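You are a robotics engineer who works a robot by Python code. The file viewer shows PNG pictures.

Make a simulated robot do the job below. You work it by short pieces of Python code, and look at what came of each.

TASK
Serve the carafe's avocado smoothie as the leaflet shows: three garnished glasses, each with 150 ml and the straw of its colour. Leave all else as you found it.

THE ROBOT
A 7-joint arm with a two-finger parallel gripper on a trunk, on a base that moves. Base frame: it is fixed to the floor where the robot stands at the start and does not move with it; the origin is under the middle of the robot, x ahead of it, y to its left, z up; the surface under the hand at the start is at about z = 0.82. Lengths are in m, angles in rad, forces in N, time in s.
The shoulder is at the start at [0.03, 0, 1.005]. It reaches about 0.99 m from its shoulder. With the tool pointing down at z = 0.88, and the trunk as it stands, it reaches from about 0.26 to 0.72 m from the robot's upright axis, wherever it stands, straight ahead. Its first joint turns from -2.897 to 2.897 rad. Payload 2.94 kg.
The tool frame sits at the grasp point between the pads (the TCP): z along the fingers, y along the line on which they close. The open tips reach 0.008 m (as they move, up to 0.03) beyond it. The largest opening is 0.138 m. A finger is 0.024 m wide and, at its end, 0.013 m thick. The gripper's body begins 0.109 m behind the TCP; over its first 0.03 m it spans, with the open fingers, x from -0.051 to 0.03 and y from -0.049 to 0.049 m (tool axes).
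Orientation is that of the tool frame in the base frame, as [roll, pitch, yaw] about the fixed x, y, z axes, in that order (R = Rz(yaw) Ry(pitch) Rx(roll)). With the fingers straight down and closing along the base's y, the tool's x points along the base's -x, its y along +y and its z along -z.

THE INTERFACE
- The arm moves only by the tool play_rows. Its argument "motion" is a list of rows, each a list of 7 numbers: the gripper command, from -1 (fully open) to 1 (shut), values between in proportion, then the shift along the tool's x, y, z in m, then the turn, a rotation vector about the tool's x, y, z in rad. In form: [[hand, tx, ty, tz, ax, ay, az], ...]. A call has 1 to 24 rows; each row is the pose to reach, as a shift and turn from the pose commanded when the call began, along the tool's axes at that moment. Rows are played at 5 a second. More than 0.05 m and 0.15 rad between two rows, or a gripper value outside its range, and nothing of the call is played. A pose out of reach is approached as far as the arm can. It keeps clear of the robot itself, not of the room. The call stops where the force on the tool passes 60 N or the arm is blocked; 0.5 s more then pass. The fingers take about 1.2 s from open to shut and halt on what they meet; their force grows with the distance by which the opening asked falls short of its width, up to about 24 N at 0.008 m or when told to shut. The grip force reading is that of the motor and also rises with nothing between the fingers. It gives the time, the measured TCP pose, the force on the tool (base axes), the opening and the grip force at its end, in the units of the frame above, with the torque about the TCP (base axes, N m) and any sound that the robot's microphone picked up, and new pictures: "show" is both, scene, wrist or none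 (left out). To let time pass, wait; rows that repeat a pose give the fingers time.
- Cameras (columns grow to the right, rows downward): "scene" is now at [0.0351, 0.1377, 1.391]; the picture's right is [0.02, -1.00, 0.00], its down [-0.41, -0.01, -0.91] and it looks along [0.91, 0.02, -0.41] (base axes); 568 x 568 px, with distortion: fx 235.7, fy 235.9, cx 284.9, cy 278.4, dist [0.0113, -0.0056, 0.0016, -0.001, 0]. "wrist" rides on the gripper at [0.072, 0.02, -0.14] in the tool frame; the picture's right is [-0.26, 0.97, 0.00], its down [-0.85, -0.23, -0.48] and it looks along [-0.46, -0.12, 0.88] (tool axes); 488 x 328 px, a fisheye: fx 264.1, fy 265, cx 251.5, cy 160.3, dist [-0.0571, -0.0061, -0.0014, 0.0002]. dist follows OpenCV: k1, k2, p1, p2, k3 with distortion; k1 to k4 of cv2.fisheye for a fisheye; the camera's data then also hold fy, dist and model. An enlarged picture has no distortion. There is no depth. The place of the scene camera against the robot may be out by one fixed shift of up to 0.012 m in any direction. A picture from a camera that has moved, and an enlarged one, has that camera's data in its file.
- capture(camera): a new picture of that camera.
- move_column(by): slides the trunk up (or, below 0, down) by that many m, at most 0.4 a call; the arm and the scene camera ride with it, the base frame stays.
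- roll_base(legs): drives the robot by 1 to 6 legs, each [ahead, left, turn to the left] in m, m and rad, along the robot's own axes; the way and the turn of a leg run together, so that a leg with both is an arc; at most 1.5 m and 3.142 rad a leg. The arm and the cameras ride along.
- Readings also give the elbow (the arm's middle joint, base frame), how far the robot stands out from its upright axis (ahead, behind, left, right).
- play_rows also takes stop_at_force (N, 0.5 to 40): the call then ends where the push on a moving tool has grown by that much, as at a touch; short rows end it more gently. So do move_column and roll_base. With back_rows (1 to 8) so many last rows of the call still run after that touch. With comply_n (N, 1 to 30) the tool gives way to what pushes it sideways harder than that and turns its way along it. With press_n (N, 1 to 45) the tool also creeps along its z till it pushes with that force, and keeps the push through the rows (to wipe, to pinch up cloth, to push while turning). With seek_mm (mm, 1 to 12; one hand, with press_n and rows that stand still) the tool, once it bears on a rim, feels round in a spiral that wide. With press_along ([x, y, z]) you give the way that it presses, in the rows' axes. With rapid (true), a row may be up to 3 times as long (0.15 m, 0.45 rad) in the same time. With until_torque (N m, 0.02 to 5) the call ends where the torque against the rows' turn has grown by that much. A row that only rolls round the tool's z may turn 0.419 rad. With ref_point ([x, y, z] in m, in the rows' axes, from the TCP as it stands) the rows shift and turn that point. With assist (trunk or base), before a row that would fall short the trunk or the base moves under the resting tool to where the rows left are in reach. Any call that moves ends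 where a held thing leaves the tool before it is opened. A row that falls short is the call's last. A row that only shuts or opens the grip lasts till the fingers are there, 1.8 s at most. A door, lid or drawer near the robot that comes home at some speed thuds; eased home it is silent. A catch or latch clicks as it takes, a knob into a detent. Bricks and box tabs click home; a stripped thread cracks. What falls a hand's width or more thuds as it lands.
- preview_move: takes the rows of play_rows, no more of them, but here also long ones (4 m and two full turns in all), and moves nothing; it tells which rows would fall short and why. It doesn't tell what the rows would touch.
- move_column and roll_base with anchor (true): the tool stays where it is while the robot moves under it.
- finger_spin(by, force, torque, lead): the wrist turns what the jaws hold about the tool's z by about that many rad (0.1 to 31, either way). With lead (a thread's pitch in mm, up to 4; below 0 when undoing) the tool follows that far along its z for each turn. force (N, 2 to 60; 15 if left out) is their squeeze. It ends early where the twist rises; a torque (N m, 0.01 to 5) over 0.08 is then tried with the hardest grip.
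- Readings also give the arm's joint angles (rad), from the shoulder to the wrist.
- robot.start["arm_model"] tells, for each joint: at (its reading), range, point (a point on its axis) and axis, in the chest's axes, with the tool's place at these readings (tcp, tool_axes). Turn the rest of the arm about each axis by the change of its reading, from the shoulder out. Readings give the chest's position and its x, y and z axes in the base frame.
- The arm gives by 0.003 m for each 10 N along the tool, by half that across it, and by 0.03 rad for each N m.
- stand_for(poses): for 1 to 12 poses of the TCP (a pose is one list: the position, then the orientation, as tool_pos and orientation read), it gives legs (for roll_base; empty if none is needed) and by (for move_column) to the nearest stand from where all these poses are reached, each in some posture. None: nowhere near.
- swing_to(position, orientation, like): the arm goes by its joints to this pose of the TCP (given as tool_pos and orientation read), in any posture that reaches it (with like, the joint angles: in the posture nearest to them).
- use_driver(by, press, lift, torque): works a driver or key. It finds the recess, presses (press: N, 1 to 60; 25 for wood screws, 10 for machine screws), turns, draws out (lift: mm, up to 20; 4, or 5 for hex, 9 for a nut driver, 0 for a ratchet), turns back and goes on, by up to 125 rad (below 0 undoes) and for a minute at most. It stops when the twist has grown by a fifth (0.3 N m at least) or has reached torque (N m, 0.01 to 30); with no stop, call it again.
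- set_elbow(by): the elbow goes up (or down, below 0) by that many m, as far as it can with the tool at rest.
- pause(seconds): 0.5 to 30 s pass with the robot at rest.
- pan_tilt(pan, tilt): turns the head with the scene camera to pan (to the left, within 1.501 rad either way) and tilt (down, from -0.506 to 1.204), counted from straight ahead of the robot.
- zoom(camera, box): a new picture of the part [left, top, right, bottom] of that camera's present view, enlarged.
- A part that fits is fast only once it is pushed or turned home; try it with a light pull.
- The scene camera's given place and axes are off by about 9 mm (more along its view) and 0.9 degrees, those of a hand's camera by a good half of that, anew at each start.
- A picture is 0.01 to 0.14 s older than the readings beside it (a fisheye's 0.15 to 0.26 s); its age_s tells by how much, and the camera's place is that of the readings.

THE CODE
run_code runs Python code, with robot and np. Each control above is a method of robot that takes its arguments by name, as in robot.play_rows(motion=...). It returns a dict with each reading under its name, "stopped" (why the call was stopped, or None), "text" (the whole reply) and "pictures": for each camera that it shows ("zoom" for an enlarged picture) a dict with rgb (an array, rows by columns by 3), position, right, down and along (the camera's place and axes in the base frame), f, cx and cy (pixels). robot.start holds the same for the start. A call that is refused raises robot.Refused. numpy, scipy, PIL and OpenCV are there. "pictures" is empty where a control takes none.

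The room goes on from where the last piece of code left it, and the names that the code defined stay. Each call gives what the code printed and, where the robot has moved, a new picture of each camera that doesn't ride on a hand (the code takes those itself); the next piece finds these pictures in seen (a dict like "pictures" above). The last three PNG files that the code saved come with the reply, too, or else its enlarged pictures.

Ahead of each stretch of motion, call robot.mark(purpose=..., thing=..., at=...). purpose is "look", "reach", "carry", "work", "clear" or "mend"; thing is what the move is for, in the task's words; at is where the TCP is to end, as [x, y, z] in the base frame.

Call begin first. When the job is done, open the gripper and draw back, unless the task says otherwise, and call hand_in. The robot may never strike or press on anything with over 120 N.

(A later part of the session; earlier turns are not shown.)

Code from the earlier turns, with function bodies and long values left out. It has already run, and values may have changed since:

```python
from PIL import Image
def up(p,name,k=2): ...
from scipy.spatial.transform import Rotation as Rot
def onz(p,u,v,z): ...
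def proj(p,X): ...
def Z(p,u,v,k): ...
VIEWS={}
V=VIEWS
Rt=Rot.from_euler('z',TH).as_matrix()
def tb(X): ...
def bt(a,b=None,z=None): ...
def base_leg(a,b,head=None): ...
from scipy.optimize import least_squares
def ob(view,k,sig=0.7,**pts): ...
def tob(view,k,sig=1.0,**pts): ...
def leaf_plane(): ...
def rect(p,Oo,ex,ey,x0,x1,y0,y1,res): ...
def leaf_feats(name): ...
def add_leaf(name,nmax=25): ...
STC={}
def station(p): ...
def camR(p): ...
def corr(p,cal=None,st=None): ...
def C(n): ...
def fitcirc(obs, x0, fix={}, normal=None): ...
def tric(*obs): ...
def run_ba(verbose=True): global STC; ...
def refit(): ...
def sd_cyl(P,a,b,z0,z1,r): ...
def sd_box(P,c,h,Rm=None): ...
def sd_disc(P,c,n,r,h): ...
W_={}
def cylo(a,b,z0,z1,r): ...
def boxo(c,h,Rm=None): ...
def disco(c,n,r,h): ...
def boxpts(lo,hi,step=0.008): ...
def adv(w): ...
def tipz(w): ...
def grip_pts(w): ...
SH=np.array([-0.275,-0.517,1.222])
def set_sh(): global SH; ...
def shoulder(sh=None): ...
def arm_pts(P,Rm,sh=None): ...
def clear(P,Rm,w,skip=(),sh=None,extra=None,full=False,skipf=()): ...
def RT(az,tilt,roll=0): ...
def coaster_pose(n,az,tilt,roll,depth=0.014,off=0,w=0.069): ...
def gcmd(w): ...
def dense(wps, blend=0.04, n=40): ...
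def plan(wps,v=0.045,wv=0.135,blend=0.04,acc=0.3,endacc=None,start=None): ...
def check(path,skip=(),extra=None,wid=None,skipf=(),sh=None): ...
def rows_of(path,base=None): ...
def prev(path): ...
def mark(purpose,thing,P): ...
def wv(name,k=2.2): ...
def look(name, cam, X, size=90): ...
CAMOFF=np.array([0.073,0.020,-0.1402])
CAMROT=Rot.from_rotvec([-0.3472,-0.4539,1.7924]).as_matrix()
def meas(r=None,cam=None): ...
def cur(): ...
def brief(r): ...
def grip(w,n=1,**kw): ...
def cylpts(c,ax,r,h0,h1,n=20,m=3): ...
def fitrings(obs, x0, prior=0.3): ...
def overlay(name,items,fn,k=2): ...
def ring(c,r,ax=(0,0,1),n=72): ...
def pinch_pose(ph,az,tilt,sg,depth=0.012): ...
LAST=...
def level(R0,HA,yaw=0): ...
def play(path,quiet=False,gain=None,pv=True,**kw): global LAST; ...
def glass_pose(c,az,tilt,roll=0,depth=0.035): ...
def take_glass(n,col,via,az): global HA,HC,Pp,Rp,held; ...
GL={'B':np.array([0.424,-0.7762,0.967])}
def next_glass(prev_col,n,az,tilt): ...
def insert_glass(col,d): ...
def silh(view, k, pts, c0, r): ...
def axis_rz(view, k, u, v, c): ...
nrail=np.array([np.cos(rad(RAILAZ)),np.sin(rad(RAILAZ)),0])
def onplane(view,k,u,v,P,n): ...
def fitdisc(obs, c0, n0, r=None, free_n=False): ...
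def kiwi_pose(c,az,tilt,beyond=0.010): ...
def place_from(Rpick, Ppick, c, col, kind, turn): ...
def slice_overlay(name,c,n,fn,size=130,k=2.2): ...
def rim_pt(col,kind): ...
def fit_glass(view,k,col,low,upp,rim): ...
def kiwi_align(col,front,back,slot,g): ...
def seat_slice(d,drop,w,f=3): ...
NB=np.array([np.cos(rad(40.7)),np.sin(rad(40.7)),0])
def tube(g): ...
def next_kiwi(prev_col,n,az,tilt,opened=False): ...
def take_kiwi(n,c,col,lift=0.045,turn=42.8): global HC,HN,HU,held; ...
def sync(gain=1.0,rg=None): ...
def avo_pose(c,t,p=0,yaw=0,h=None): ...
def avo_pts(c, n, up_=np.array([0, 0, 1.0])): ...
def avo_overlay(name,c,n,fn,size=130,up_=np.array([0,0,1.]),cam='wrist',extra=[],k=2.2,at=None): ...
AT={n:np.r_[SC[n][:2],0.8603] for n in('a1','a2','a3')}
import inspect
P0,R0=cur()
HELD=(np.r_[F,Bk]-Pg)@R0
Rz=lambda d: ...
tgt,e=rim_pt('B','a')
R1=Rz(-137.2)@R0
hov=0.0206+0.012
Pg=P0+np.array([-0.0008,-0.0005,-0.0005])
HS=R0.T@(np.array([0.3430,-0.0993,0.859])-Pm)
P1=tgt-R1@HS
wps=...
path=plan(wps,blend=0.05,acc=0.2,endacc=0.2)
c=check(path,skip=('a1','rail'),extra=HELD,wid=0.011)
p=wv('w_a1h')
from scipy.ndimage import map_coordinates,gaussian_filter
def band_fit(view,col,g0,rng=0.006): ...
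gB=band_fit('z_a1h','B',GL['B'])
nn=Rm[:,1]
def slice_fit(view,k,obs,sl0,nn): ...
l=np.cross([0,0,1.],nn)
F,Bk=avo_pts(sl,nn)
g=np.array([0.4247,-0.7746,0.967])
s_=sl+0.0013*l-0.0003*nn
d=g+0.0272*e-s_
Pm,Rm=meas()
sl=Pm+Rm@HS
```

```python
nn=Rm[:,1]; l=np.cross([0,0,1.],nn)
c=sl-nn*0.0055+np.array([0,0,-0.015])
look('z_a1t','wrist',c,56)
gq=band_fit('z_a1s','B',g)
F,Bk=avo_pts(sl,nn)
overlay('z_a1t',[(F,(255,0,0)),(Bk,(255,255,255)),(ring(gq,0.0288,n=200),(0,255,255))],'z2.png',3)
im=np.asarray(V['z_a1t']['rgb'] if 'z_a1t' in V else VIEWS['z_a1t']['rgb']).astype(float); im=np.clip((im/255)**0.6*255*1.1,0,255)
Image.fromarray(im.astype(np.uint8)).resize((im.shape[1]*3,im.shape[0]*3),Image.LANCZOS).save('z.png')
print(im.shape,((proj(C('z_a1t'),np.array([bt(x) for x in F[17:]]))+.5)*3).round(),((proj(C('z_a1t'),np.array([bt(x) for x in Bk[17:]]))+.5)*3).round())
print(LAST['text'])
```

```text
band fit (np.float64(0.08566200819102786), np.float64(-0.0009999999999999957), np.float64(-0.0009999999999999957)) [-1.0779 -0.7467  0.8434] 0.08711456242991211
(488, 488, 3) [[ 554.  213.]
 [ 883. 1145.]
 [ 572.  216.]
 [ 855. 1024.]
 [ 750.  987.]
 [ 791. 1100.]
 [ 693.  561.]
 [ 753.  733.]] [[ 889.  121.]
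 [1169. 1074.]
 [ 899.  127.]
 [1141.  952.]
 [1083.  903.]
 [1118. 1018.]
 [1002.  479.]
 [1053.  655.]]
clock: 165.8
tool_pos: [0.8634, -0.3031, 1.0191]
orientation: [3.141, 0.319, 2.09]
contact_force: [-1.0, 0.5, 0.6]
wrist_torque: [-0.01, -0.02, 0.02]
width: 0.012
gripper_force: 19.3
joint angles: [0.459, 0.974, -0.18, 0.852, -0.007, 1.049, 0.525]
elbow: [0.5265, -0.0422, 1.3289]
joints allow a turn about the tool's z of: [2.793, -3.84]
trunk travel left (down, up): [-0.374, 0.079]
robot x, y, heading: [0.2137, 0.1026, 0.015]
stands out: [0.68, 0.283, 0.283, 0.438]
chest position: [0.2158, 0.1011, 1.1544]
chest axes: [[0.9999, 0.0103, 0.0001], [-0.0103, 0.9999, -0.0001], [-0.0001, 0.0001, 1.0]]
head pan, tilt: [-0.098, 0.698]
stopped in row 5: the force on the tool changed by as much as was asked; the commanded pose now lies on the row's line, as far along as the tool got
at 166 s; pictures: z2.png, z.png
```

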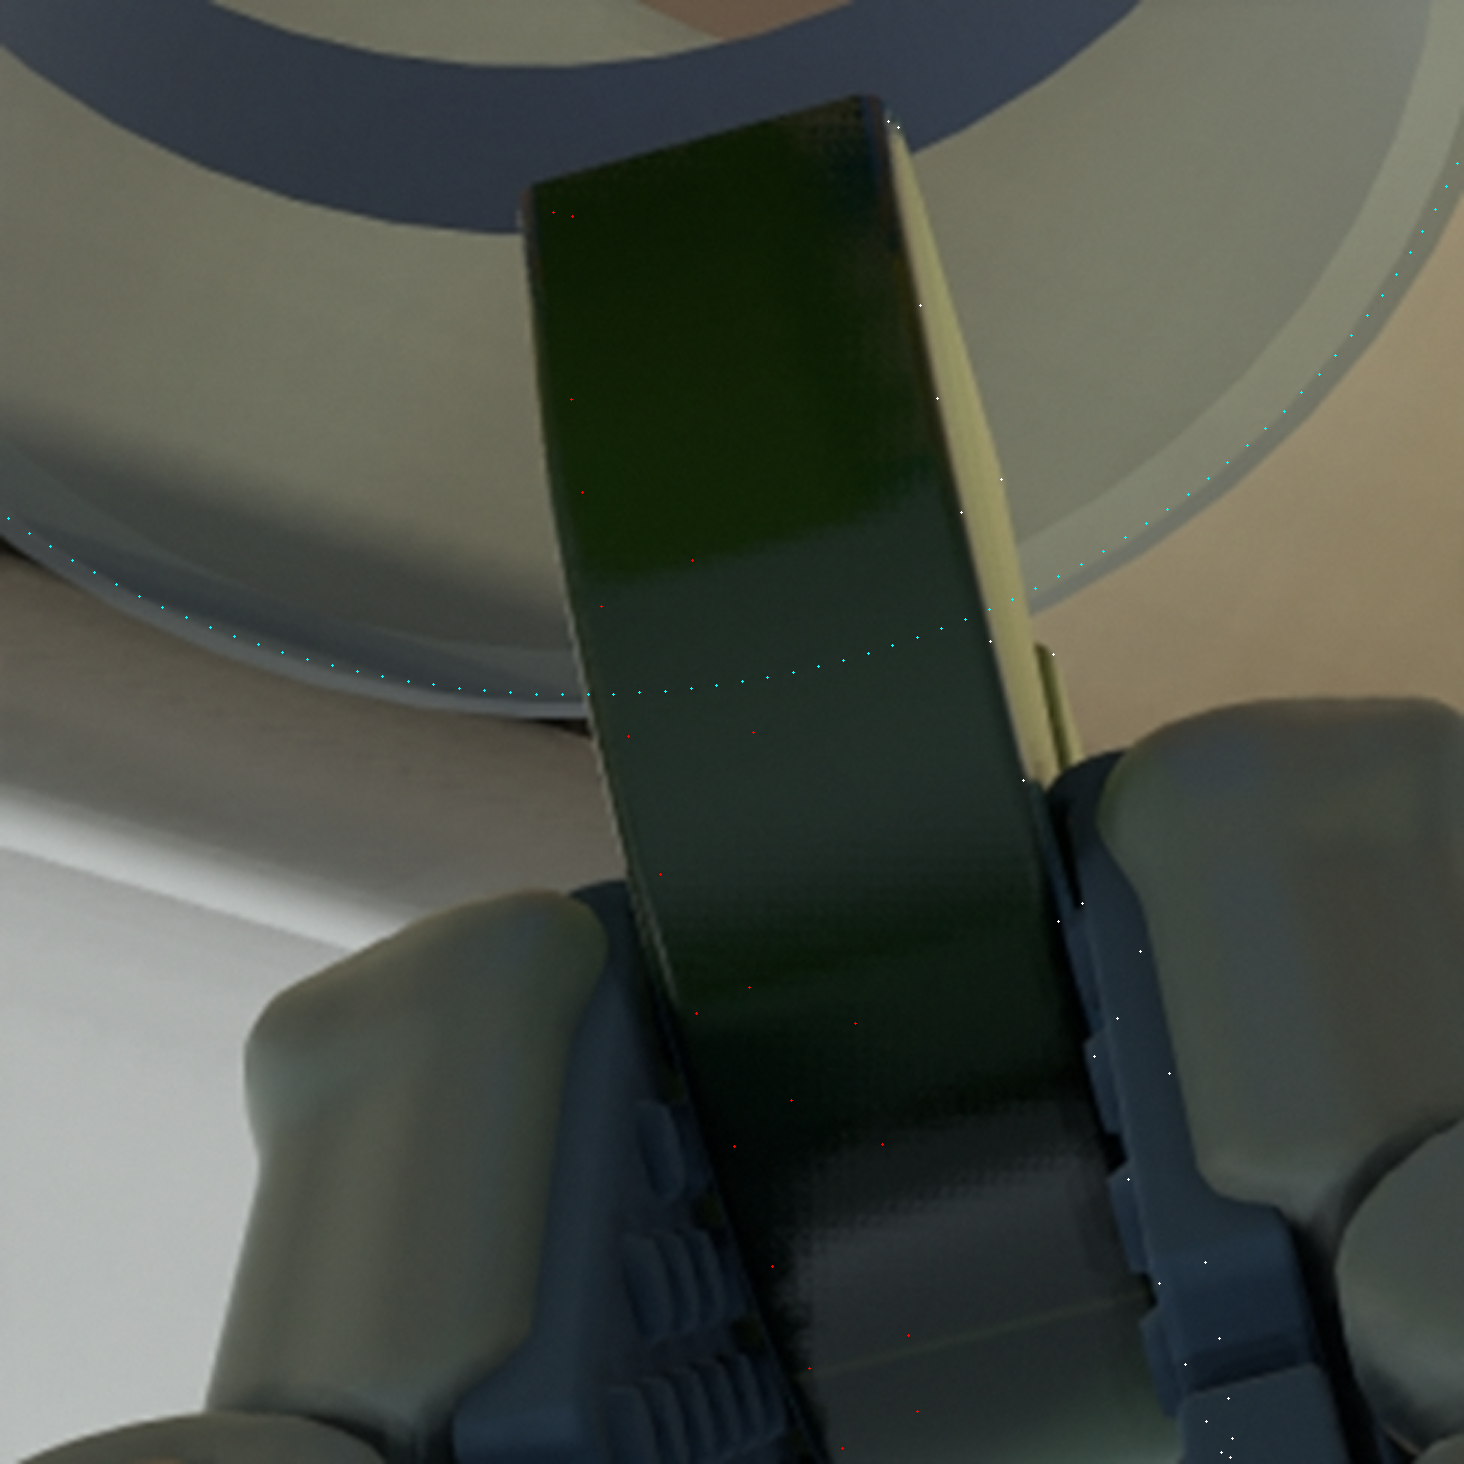

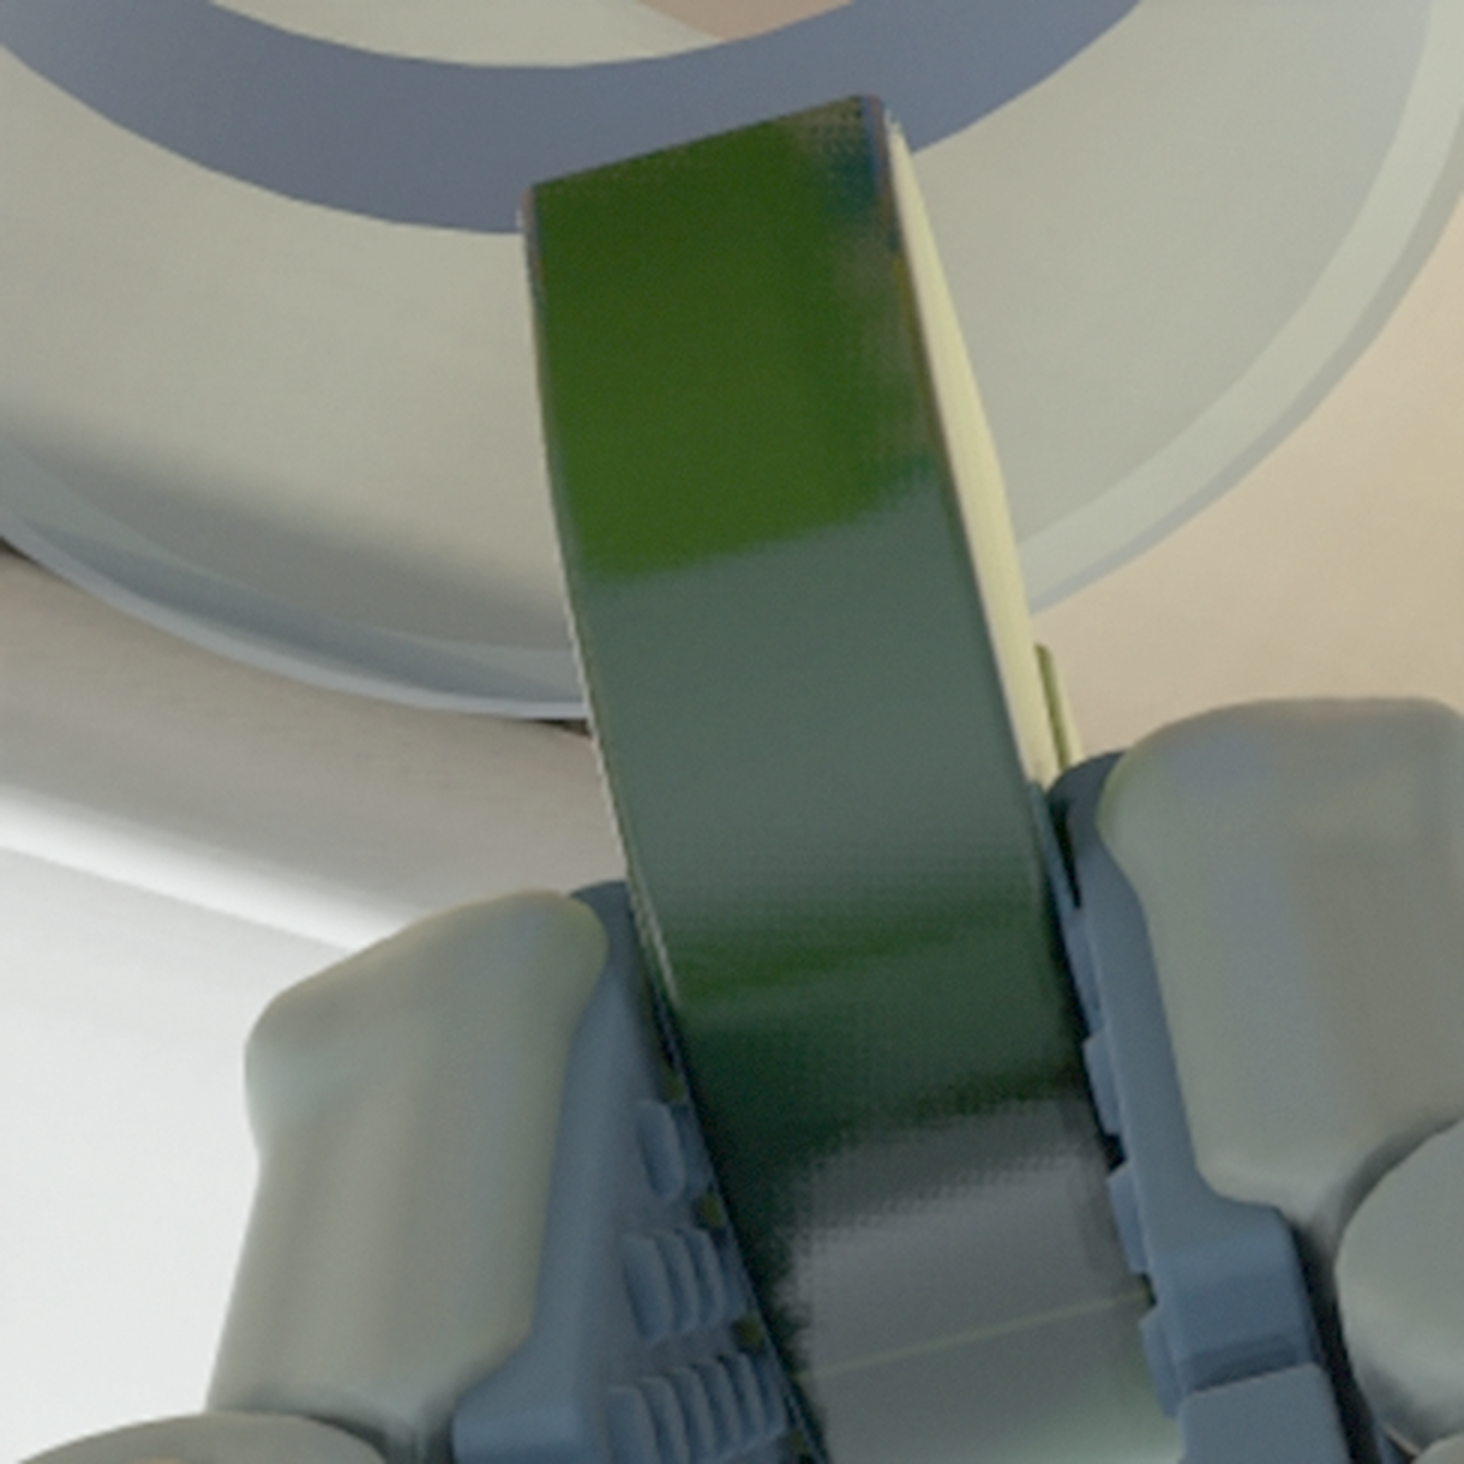

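```python
P0,R0=cur(); d=0.0016*e
pth=[(P0+d+[0,0,0.0005],R0,0.005)]+[(P0+d+[0,0,-0.004*i],R0,0.005) for i in range(1,8)]
r=play(pth,gain=0,stop_at_force=3.5)
Pm,Rm=meas(); sl=Pm+Rm@HS; print(sl,'down',P0[2]-Pm[2])
avo_overlay('z_a1s',sl,Rm[:,1],'z.png',size=150,at=(g+sl)/2,extra=[(ring(g,0.0288),(0,255,255)),(ring(g+[0,0,-0.0291],0.0291),(255,255,0)),(ring(g+[0,0,-0.0402],0.0291),(255,255,0))])
print(band_fit('z_a1s','B',g))
```

```text
t 168.0 tcp [ 0.4394 -0.7898  0.9985] w 0.012 gf 19.4 F [-1.1, 0.8, 1.2] T [0.0, -0.03, 0.0] stopped stopped in row 8: the force on the tool changed by as much as was asked; the commanded pose now lies on the row's line, as far along as the tool got q [0.459, 0.998, -0.182, 0.862, -0.005, 1.012, 0.529] elbow [ 0.065 -0.598  1.322] sh z 1.1543
  | stopped in row 8: the force on the tool changed by as much as was asked; the commanded pose now lies on the row's line, as far along as the tool got
   err [0.0009 0.0006 0.0074] [-0.0011 -0.0018  0.0006]
[ 0.4449 -0.7962  0.9674] down 0.02058902077709812
band fit (np.float64(0.0713626628107281), np.float64(0.0005000000000000056), np.float64(-0.0009999999999999957)) [-0.1208 -0.3945  1.3225] 0.07945266602584176
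[ 0.4246 -0.775   0.9683]
at 168 s; pictures: scene, z.png
```

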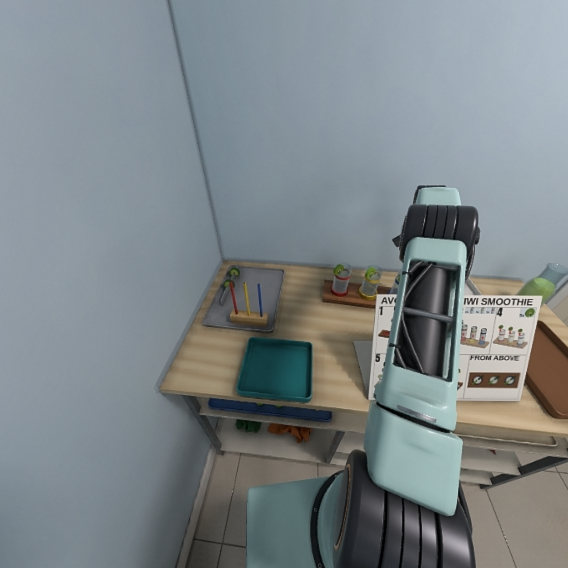

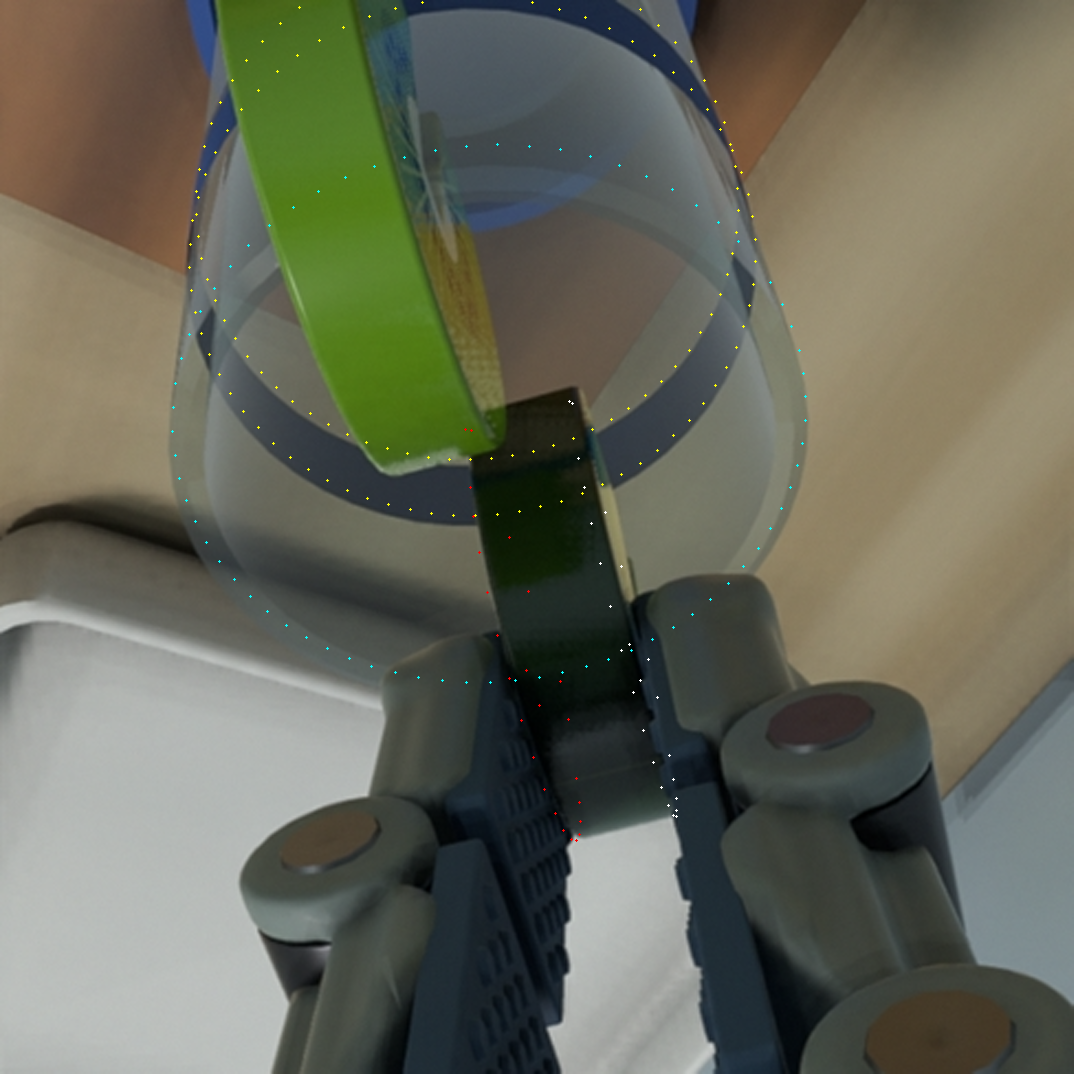

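```python
GL['B']=np.array([0.4243,-0.7752,0.967])
tgt,e=rim_pt('B','a')
W_['GB']=tube(GL['B']); W_['AB']=disco(tgt+[0,0,-0.0068],NB,0.0215,0.0055)
print(SH,LAST['robot x, y, heading'])
for k in ('a2','a3'):
  for t,p,yaw in [(25,0,0),(28,0,0),(30,0,0),(30,0,5),(32,0,0),(35,0,0),(35,2,0),(38,0,0),(30,5,0),(25,8,0),(38,12,8),(38,20,8),(30,20,0),(20,25,0),(30,25,0)]:
    P,Rm=avo_pose(AT[k],t,p,yaw); print(k,t,p,yaw,clear(P,Rm,0.02,skip=('a2','a3') ))
```

```text
[-0.2753 -0.5163  1.1543] [0.2137, 0.1026, 0.015]
a2 25 0 0 ([(0.0066, 'rail', 'finger'), (0.0373, 'table', 'finger'), (0.0749, 'wallL', 'finger')], 0.7215)
a2 28 0 0 ([(0.0067, 'rail', 'finger'), (0.0374, 'table', 'finger'), (0.0752, 'wallL', 'finger')], 0.7159)
a2 30 0 0 ([(0.0068, 'rail', 'finger'), (0.0374, 'table', 'finger'), (0.0753, 'wallL', 'finger')], 0.7124)
a2 30 0 5 ([(0.006, 'rail', 'finger'), (0.0374, 'table', 'finger'), (0.0734, 'wallL', 'finger')], 0.7008)
a2 32 0 0 ([(0.0069, 'rail', 'finger'), (0.0374, 'table', 'finger'), (0.0755, 'wallL', 'finger')], 0.7091)
a2 35 0 0 ([(0.0071, 'rail', 'finger'), (0.0374, 'table', 'finger'), (0.0758, 'wallL', 'finger')], 0.7046)
a2 35 2 0 ([(0.0064, 'rail', 'finger'), (0.0366, 'table', 'finger'), (0.0758, 'wallL', 'finger')], 0.6968)
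a2 38 0 0 ([(0.0072, 'rail', 'finger'), (0.0375, 'table', 'finger'), (0.0762, 'wallL', 'finger')], 0.7006)
a2 30 5 0 ([(0.0052, 'rail', 'finger'), (0.0354, 'table', 'finger'), (0.0753, 'wallL', 'finger')], 0.692)
a2 25 8 0 ([(0.0043, 'rail', 'finger'), (0.0342, 'table', 'finger'), (0.0749, 'wallL', 'finger')], 0.6879)
a2 38 12 8 ([(0.0019, 'rail', 'finger'), (0.0326, 'table', 'finger'), (0.0562, 'sY', 'body')], 0.6343)
a2 38 20 8 ([(-0.0004, 'rail', 'finger'), (0.0274, 'sB', 'arm'), (0.0297, 'table', 'finger')], 0.6081)
a2 30 20 0 ([(0.001, 'rail', 'finger'), (0.0299, 'table', 'finger'), (0.045, 'sR', 'body')], 0.6337)
a2 20 25 0 ([(-0.0014, 'rail', 'finger'), (0.028, 'table', 'finger'), (0.0306, 'sR', 'body')], 0.63)
a2 30 25 0 ([(-0.0008, 'rail', 'finger'), (0.0283, 'table', 'finger'), (0.0299, 'sR', 'body')], 0.616)
a3 25 0 0 ([(0.0065, 'rail', 'finger'), (0.0373, 'table', 'finger'), (0.0748, 'wallB', 'arm')], 0.7937)
a3 28 0 0 ([(0.0067, 'rail', 'finger'), (0.0374, 'table', 'finger'), (0.0753, 'wallB', 'arm')], 0.7886)
a3 30 0 0 ([(0.0068, 'rail', 'finger'), (0.0374, 'table', 'finger'), (0.0756, 'wallB', 'arm')], 0.7854)
a3 30 0 5 ([(0.006, 'rail', 'finger'), (0.0374, 'table', 'finger'), (0.0762, 'wallL', 'finger')], 0.7736)
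a3 32 0 0 ([(0.0069, 'rail', 'finger'), (0.0374, 'table', 'finger'), (0.076, 'wallB', 'arm')], 0.7824)
a3 35 0 0 ([(0.007, 'rail', 'finger'), (0.0374, 'table', 'finger'), (0.0764, 'wallB', 'arm')], 0.7783)
a3 35 2 0 ([(0.0063, 'rail', 'finger'), (0.0366, 'table', 'finger'), (0.0786, 'wallL', 'finger')], 0.7704)
a3 38 0 0 ([(0.0072, 'rail', 'finger'), (0.0375, 'table', 'finger'), (0.0769, 'wallB', 'arm')], 0.7747)
a3 30 5 0 ([(0.0051, 'rail', 'finger'), (0.0354, 'table', 'finger'), (0.0781, 'wallL', 'finger')], 0.7646)
a3 25 8 0 ([(0.0043, 'rail', 'finger'), (0.0342, 'table', 'finger'), (0.0777, 'wallL', 'finger')], 0.7594)
a3 38 12 8 ([(0.0019, 'rail', 'finger'), (0.0326, 'table', 'finger'), (0.0755, 'sB', 'arm')], 0.7072)
a3 38 20 8 ([(-0.0005, 'rail', 'finger'), (0.0297, 'table', 'finger'), (0.0719, 'sB', 'arm')], 0.6802)
a3 30 20 0 ([(0.001, 'rail', 'finger'), (0.0299, 'table', 'finger'), (0.0781, 'wallL', 'finger')], 0.705)
a3 20 25 0 ([(-0.0013, 'rail', 'finger'), (0.028, 'table', 'finger'), (0.0775, 'wallL', 'finger')], 0.6983)
a3 30 25 0 ([(-0.0008, 'rail', 'finger'), (0.0283, 'table', 'finger'), (0.0781, 'sB', 'arm')], 0.6868)
at 168 s; pictures: none, as the robot has not moved
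```

```python
P0,R0=cur()
AT['a2'][2]=0.859
Pa,Ra=avo_pose(AT['a2'],30,3,2); Pa=Pa+[0,0,-0.001]; print(Pa,clear(Pa,Ra,0.022,skip=('a2',)))
from scipy.spatial.transform import Slerp
def mid(Ra,Rb,f): return Slerp([0,1],Rot.from_matrix(np.array([Ra,Rb])))(f).as_matrix()
wps=[(P0+[0,0,0.05],R0,0.022),(np.array([0.41,-0.50,1.085]),RT(10,20),None),(np.array([0.405,-0.20,1.03]),RT(72,27),None),(Pa+[0,0,0.07],Ra,None),(Pa+[0,0,0.028],Ra,None)]
path=plan(wps,start=(P0,R0,0.022),blend=0.05,acc=0.25,endacc=0.2)
c=check(path,skipf=('AB','GB')); prev(path)
assert c>0.006
mark('clear','avocado slice on the blue glass',P0+[0,0,0.05])
r=play([(P0,R0,0.022)],gain=0)
r=play(path[:3],gain=0,quiet=True)
mark('reach','second avocado slice',Pa)
r=play(path[3:])
sync(1)
avo_overlay('z_a2',AT['a2'],nrail,'z.png',size=130)
look('s_B','scene',GL['Y'],90); up(V['s_B'],'s.png',2)
```

```text
[ 0.4199 -0.1135  0.8888] ([(0.0043, 'rail', 'finger'), (0.035, 'table', 'finger'), (0.0485, 'a3', 'finger')], 0.6955)
24 rows; reach 0.6951 clear [(0.0143, 'a2', 'finger', 23), (0.0238, 'KB', 'finger', 0), (0.0295, 'rail', 'finger', 23), (0.0516, 'a3', 'finger', 23), (0.052, 'KY', 'finger', 5)]
every row is in reach
t 168.6 tcp [ 0.4392 -0.7899  0.9981] w 0.0214 gf 0.1 F [-0.8, 0.1, 0.2] T [0.01, 0.0, -0.01] stopped None q [0.459, 0.998, -0.182, 0.864, -0.005, 1.011, 0.529] elbow [ 0.065 -0.598  1.322] sh z 1.1544
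  | mean force: [-0.14, 0.0, 0.33]
   err [-0.0006 -0.0001 -0.0007] [-0.0009 -0.0009  0.0003]
t 174.4 tcp [ 0.4203 -0.1145  0.9179] w 0.0214 gf 0.1 F [0.2, -0.3, 0.7] T [0.06, 0.01, 0.01] stopped None q [-0.002, 1.293, 0.579, 0.668, -0.108, 0.967, -1.154] elbow [ 0.094 -0.417  1.223] sh z 1.1544
   err [ 0.0004 -0.001   0.001 ] [ 0.0003 -0.0009 -0.0025]
at 174 s; pictures: scene, z.png, s.png
```

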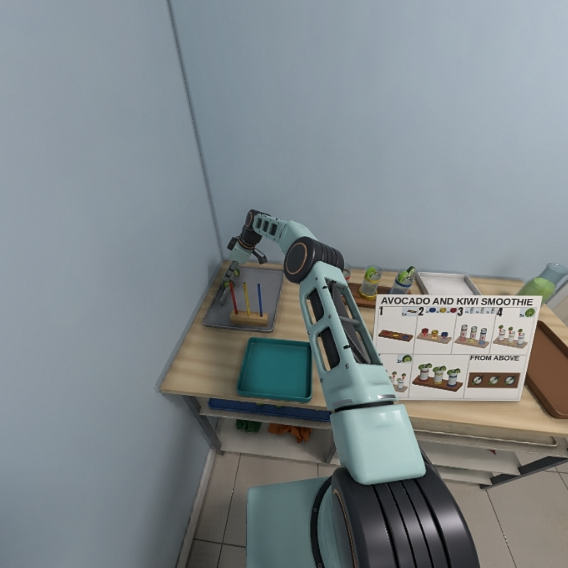

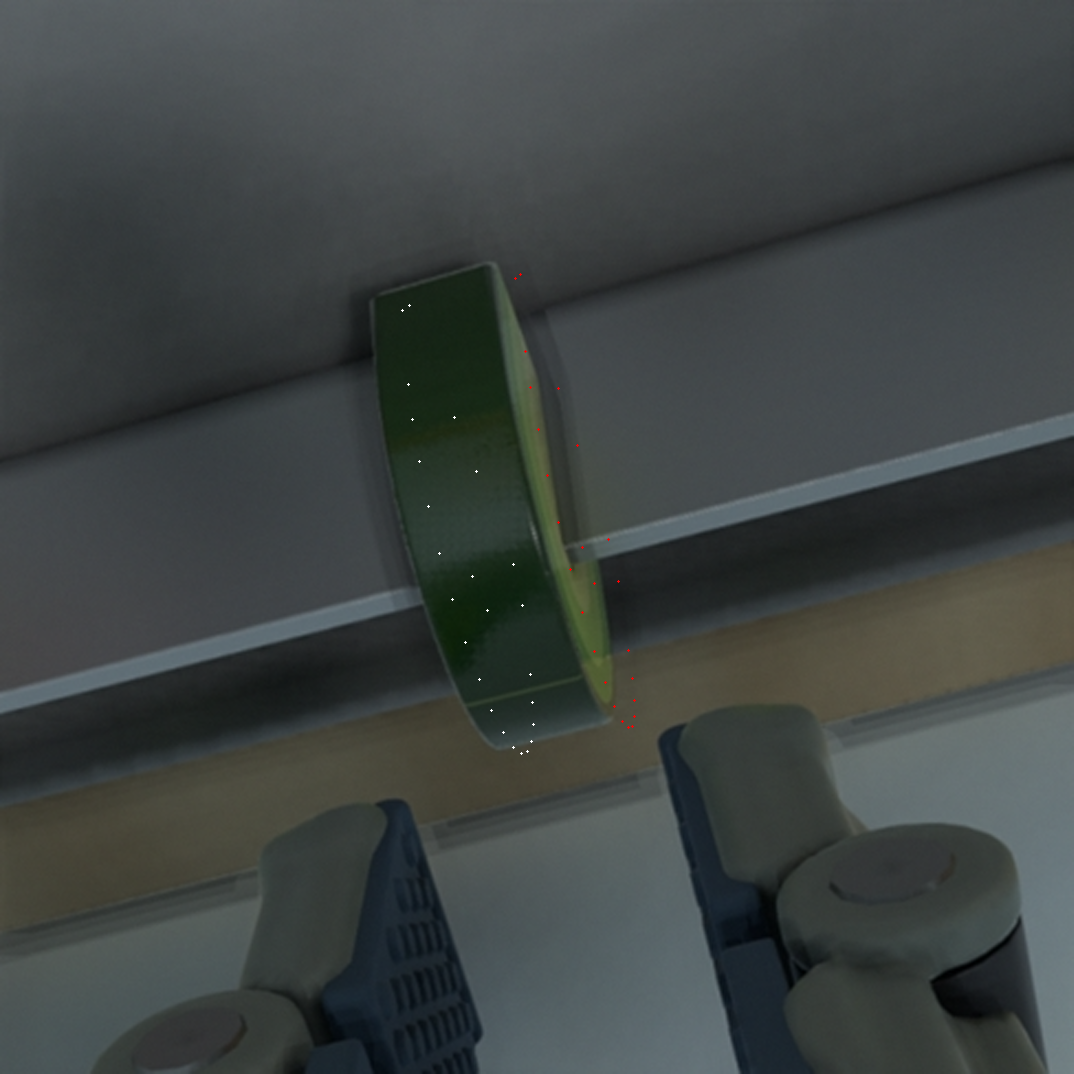

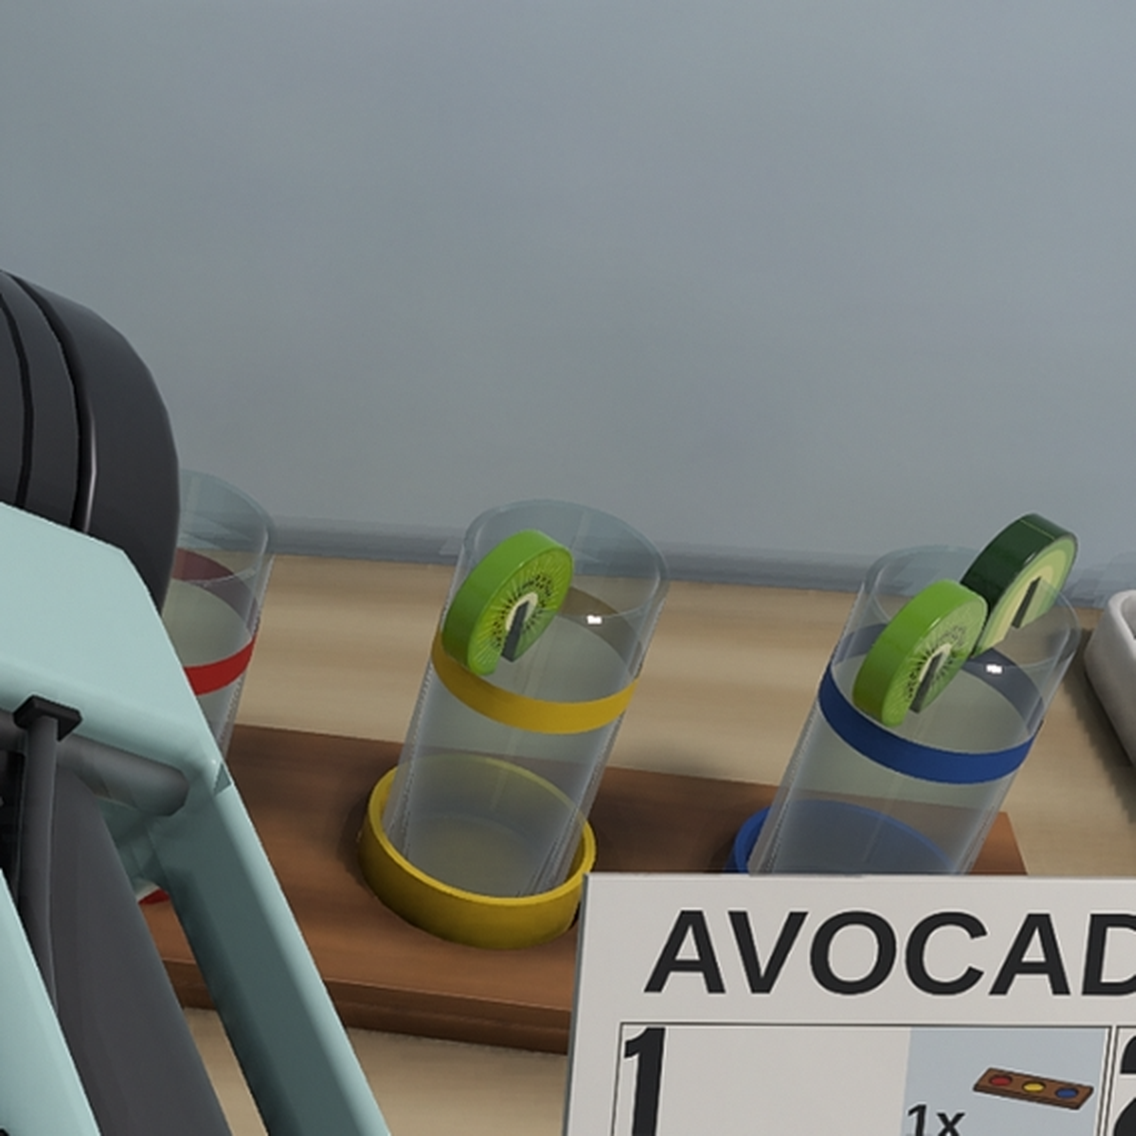

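```python
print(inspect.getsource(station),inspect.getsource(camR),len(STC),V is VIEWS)
def tie(name):
    p=V[name]; P,Rm=cur(); Rb=Rt@Rm
    old=np.array(p['position']); oR=camR(p); p['position']=bt(P)+Rb@CAMOFF; Rc=Rb@CAMROT; p['right'],p['down'],p['along']=Rc.T
    print('tie',(p['position']-old).round(4),Rot.from_matrix(oR.T@Rc).as_rotvec().round(4))
def padpts(w):
    P,Rm=cur(); z=tipz(w); return np.array([P+Rm@np.array([x,s*w/2,z-k]) for s in(1,-1) for x in(-0.011,0.011) for k in(0,0.005,0.01,0.015,0.02)])
tie('z_a2')
F,Bk=avo_pts(AT['a2'],nrail); overlay('z_a2',[(F,(255,0,0)),(Bk,(255,255,255)),(padpts(0.0214),(255,255,0))],'z.png',2.2)
# seam on top of the slice and the rail's top edge
for u,v in [(468,706),(582,677)]: print('seam',tb(onz(*Z(C('z_a2'),u,v,2.2),0.8737)))
for u,v in [(380,604),(600,548),(1000,440)]: print('rail',tb(onz(*Z(C('z_a2'),u,v,2.2),0.859)))
```

```text
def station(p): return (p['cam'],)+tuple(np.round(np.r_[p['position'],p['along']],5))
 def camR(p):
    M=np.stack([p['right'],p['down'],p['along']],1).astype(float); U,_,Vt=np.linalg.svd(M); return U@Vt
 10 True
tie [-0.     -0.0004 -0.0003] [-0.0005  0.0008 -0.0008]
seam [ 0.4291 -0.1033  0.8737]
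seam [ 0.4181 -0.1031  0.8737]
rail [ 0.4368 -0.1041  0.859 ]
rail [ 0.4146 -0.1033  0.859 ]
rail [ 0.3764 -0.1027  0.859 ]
at 174 s; pictures: z.png
```

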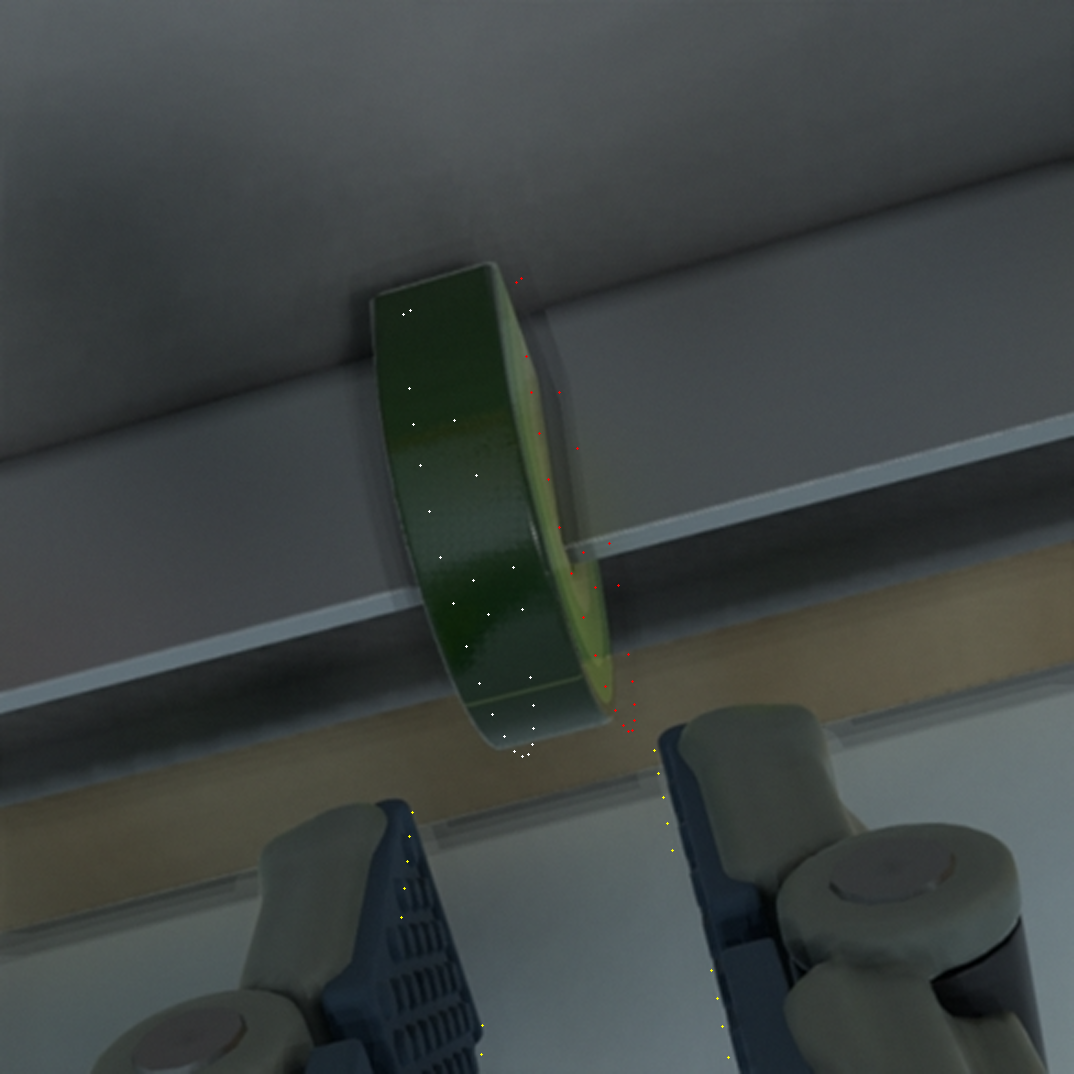

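```python
AT['a2']=np.array([0.4236,-0.1031,0.8588])
Pa,Ra=avo_pose(AT['a2'],30,3,2); Pa=Pa+[0,0,-0.0015]
P0,R0=cur(); print(Pa-P0)
path=plan([(Pa+[0,0,0.012],Ra,0.022),(Pa,Ra,0.022)],blend=0.01,acc=0.12)
print(len(path)); r=play(path,gain=0.3)
look('z_a2','wrist',AT['a2'],110); tie('z_a2')
F,Bk=avo_pts(AT['a2'],nrail); overlay('z_a2',[(F,(255,0,0)),(Bk,(255,255,255)),(padpts(0.0214),(255,255,0))],'z.png',2.2)
```

```text
[ 0.0013 -0.0012 -0.0297]
5
t 175.8 tcp [ 0.4192 -0.1154  0.8876] w 0.0214 gf 0.0 F [-0.4, 0.0, -0.9] T [0.01, 0.02, -0.01] stopped None q [-0.005, 1.34, 0.576, 0.658, -0.11, 0.934, -1.175] elbow [ 0.1   -0.417  1.208] sh z 1.1544
   err [-0.0023  0.0001 -0.0008] [-0.0006 -0.0014 -0.0008]
tie [ 0.002  -0.0021  0.0014] [-0.0012  0.0005 -0.0019]
at 176 s; pictures: scene, z.png
```

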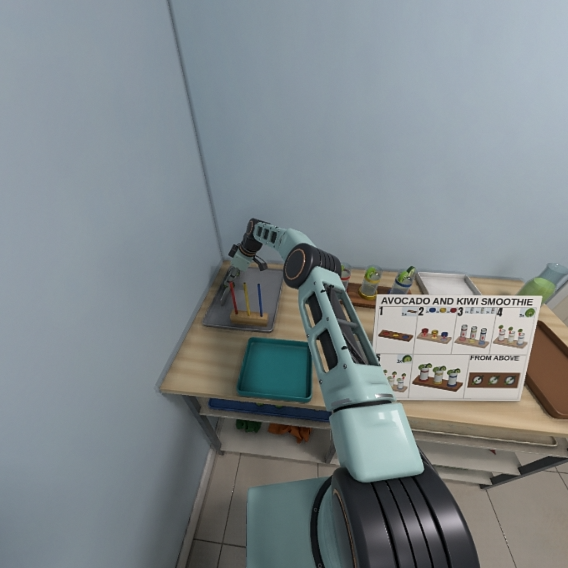

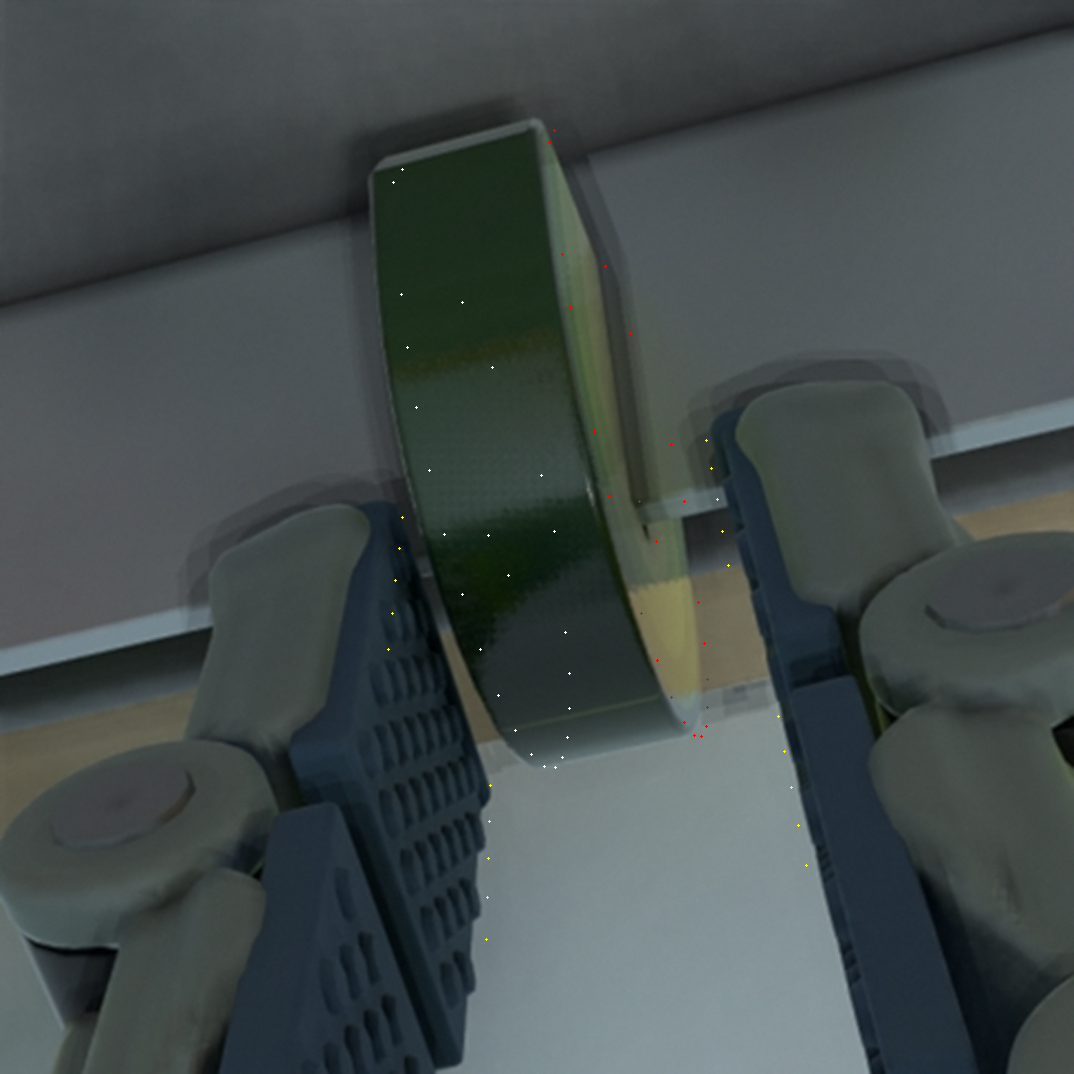

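```python
P0,R0=cur(); slot=AT['a2']+np.array([0.0012,0,0])
Pg=P0+[0.0015,0,0]
r=play([(Pg,R0,0.016),(Pg,R0,0.005),(Pg,R0,0.005)],gain=0)
HS=R0.T@(slot-Pg); print(HS); HS[1]=0
ny=R0[:,1]; uu=np.array([0,0,1.])-ny*ny[2]; uu/=np.linalg.norm(uu); HU=R0.T@uu
def held_overlay(name,size=110,extra=[],at=None,fn='z.png',k=2.2):
    P,Rm=cur(); c=P+Rm@HS; look(name,'wrist',c if at is None else at,size); tie(name)
    F,Bk=avo_pts(c,Rm[:,1],Rm@HU); overlay(name,[(F,(255,0,0)),(Bk,(255,255,255))]+extra,fn,k)
held_overlay('z_a2g')
```

```text
t 176.9 tcp [ 0.421  -0.1148  0.8876] w 0.0123 gf 18.5 F [0.8, -1.2, -0.5] T [0.02, 0.0, 0.0] stopped None q [-0.009, 1.346, 0.576, 0.648, -0.11, 0.941, -1.175] elbow [ 0.101 -0.416  1.207] sh z 1.1544
  | mean force: [0.0, -0.09, -0.11]
   err [-0.0013  0.0005 -0.0004] [-0.0007  0.0002  0.0002]
[ 0.004  -0.0001  0.0315]
tie [ 0.0014 -0.0014 -0.0017] [-0.0008  0.0011 -0.0034]
at 177 s; pictures: scene, z.png
```

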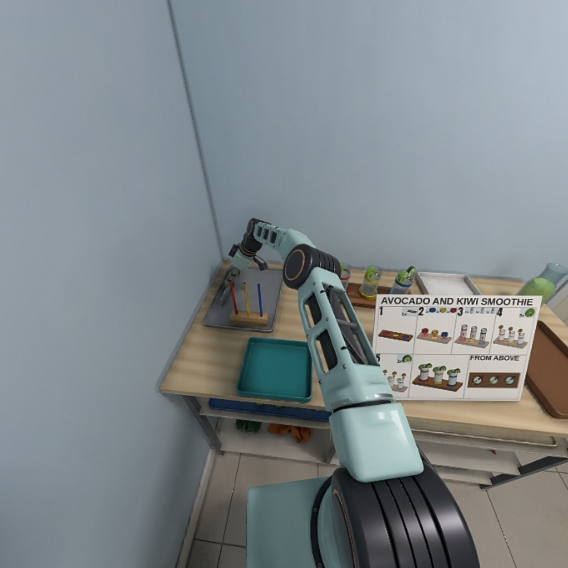

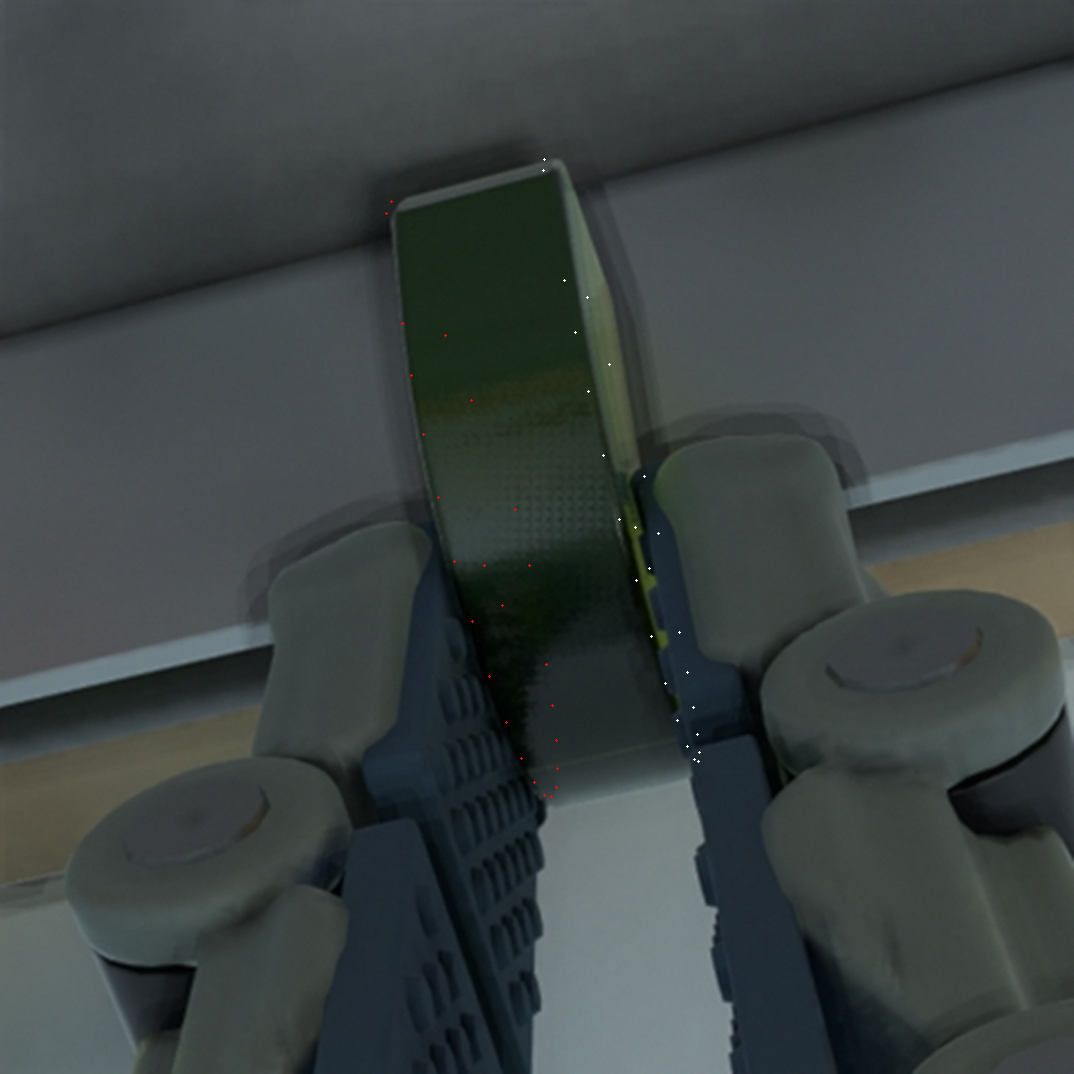

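```python
def place_R(HU,nb=NB):
    A=np.c_[np.cross([0,1,0],HU),[0,1,0],HU]; B=np.c_[np.cross(nb,[0,0,1]),nb,[0,0,1]]; return B@A.T
HS=HS+np.array([-0.0005,0,0.0])
F,Bk=avo_pts(HS,np.array([0,1,0.]),HU); HELD=np.r_[F,Bk]
R1=place_R(HU); tgt,e=rim_pt('Y','a'); P1=tgt-R1@HS; print(P1,R1)
print(clear(P1,R1,0.022,full=True))
P0,R0=cur(); hov=0.0206+0.010
wps=[(P0+[0,0,0.055],R0,0.005),(np.array([0.41,-0.21,1.04]),RT(68,28),None),(np.array([0.42,-0.45,1.085]),RT(5,28),None),(P1+[0,0.03,hov+0.045],Rz(5)@R1,None),(P1+[0,0,hov],R1,None)]
path=plan(wps,blend=0.05,acc=0.2,endacc=0.2)
c=check(path,skip=('a2','rail'),extra=HELD,wid=0.011)
assert c>0.008
mark('carry','avocado slice to the yellow glass',P1)
r=play(path); del W_['a2']
sync(0.6)
g=GL['Y']; P,Rm=cur(); sl=P+Rm@HS
gl_over=lambda g:[(ring(g,0.0288),(0,255,255)),(ring(g+[0,0,-0.0291],0.0291),(255,0,255)),(ring(g+[0,0,-0.0402],0.0291),(255,0,255))]
held_overlay('z_a2h',170,gl_over(g),at=(g+sl)/2)
print(band_fit('z_a2h','Y',g),sl)
```

```text
[ 0.443  -0.6766  0.996 ] [[-0.5642  0.7581  0.327 ]
 [ 0.6559  0.6521 -0.3801]
 [-0.5014  0.     -0.8652]]
([(0.0003, 'GY', 'finger'), (0.018, 'KY', 'finger'), (0.0401, 'GB', 'finger'), (0.0517, 'KB', 'finger'), (0.0682, 'AB', 'finger'), (0.0702, 'GR', 'finger')], 0.6081)
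25 rows; reach 0.6967 clear [(0.0102, 'GY', 'held', 24), (0.0144, 'KY', 'held', 24), (0.0203, 'table', 'held', 0), (0.032, 'GY', 'finger', 24), (0.0354, 'KY', 'finger', 23)]
t 182.7 tcp [ 0.4433 -0.6762  1.0255] w 0.0123 gf 19.2 F [0.2, 0.3, -0.5] T [-0.02, 0.0, 0.02] stopped None q [0.079, 0.805, -0.396, 1.265, -0.101, 0.723, 0.824] elbow [ 0.035 -0.489  1.381] sh z 1.1544
   err [ 0.0003  0.0004 -0.0011] [ 0.006   0.0007 -0.0011]
tie [-0.0004  0.001  -0.0002] [-0.0008  0.0002 -0.0015]
band fit (np.float64(0.08359347301899366), np.float64(5.204170427930421e-18), np.float64(0.0025000000000000074)) [-0.1402  2.9405  0.765 ] 0.08526225231994138
[ 0.4334 -0.6626  0.9678] [ 0.4517 -0.6863  0.9969]
at 183 s; pictures: scene, z.png
```

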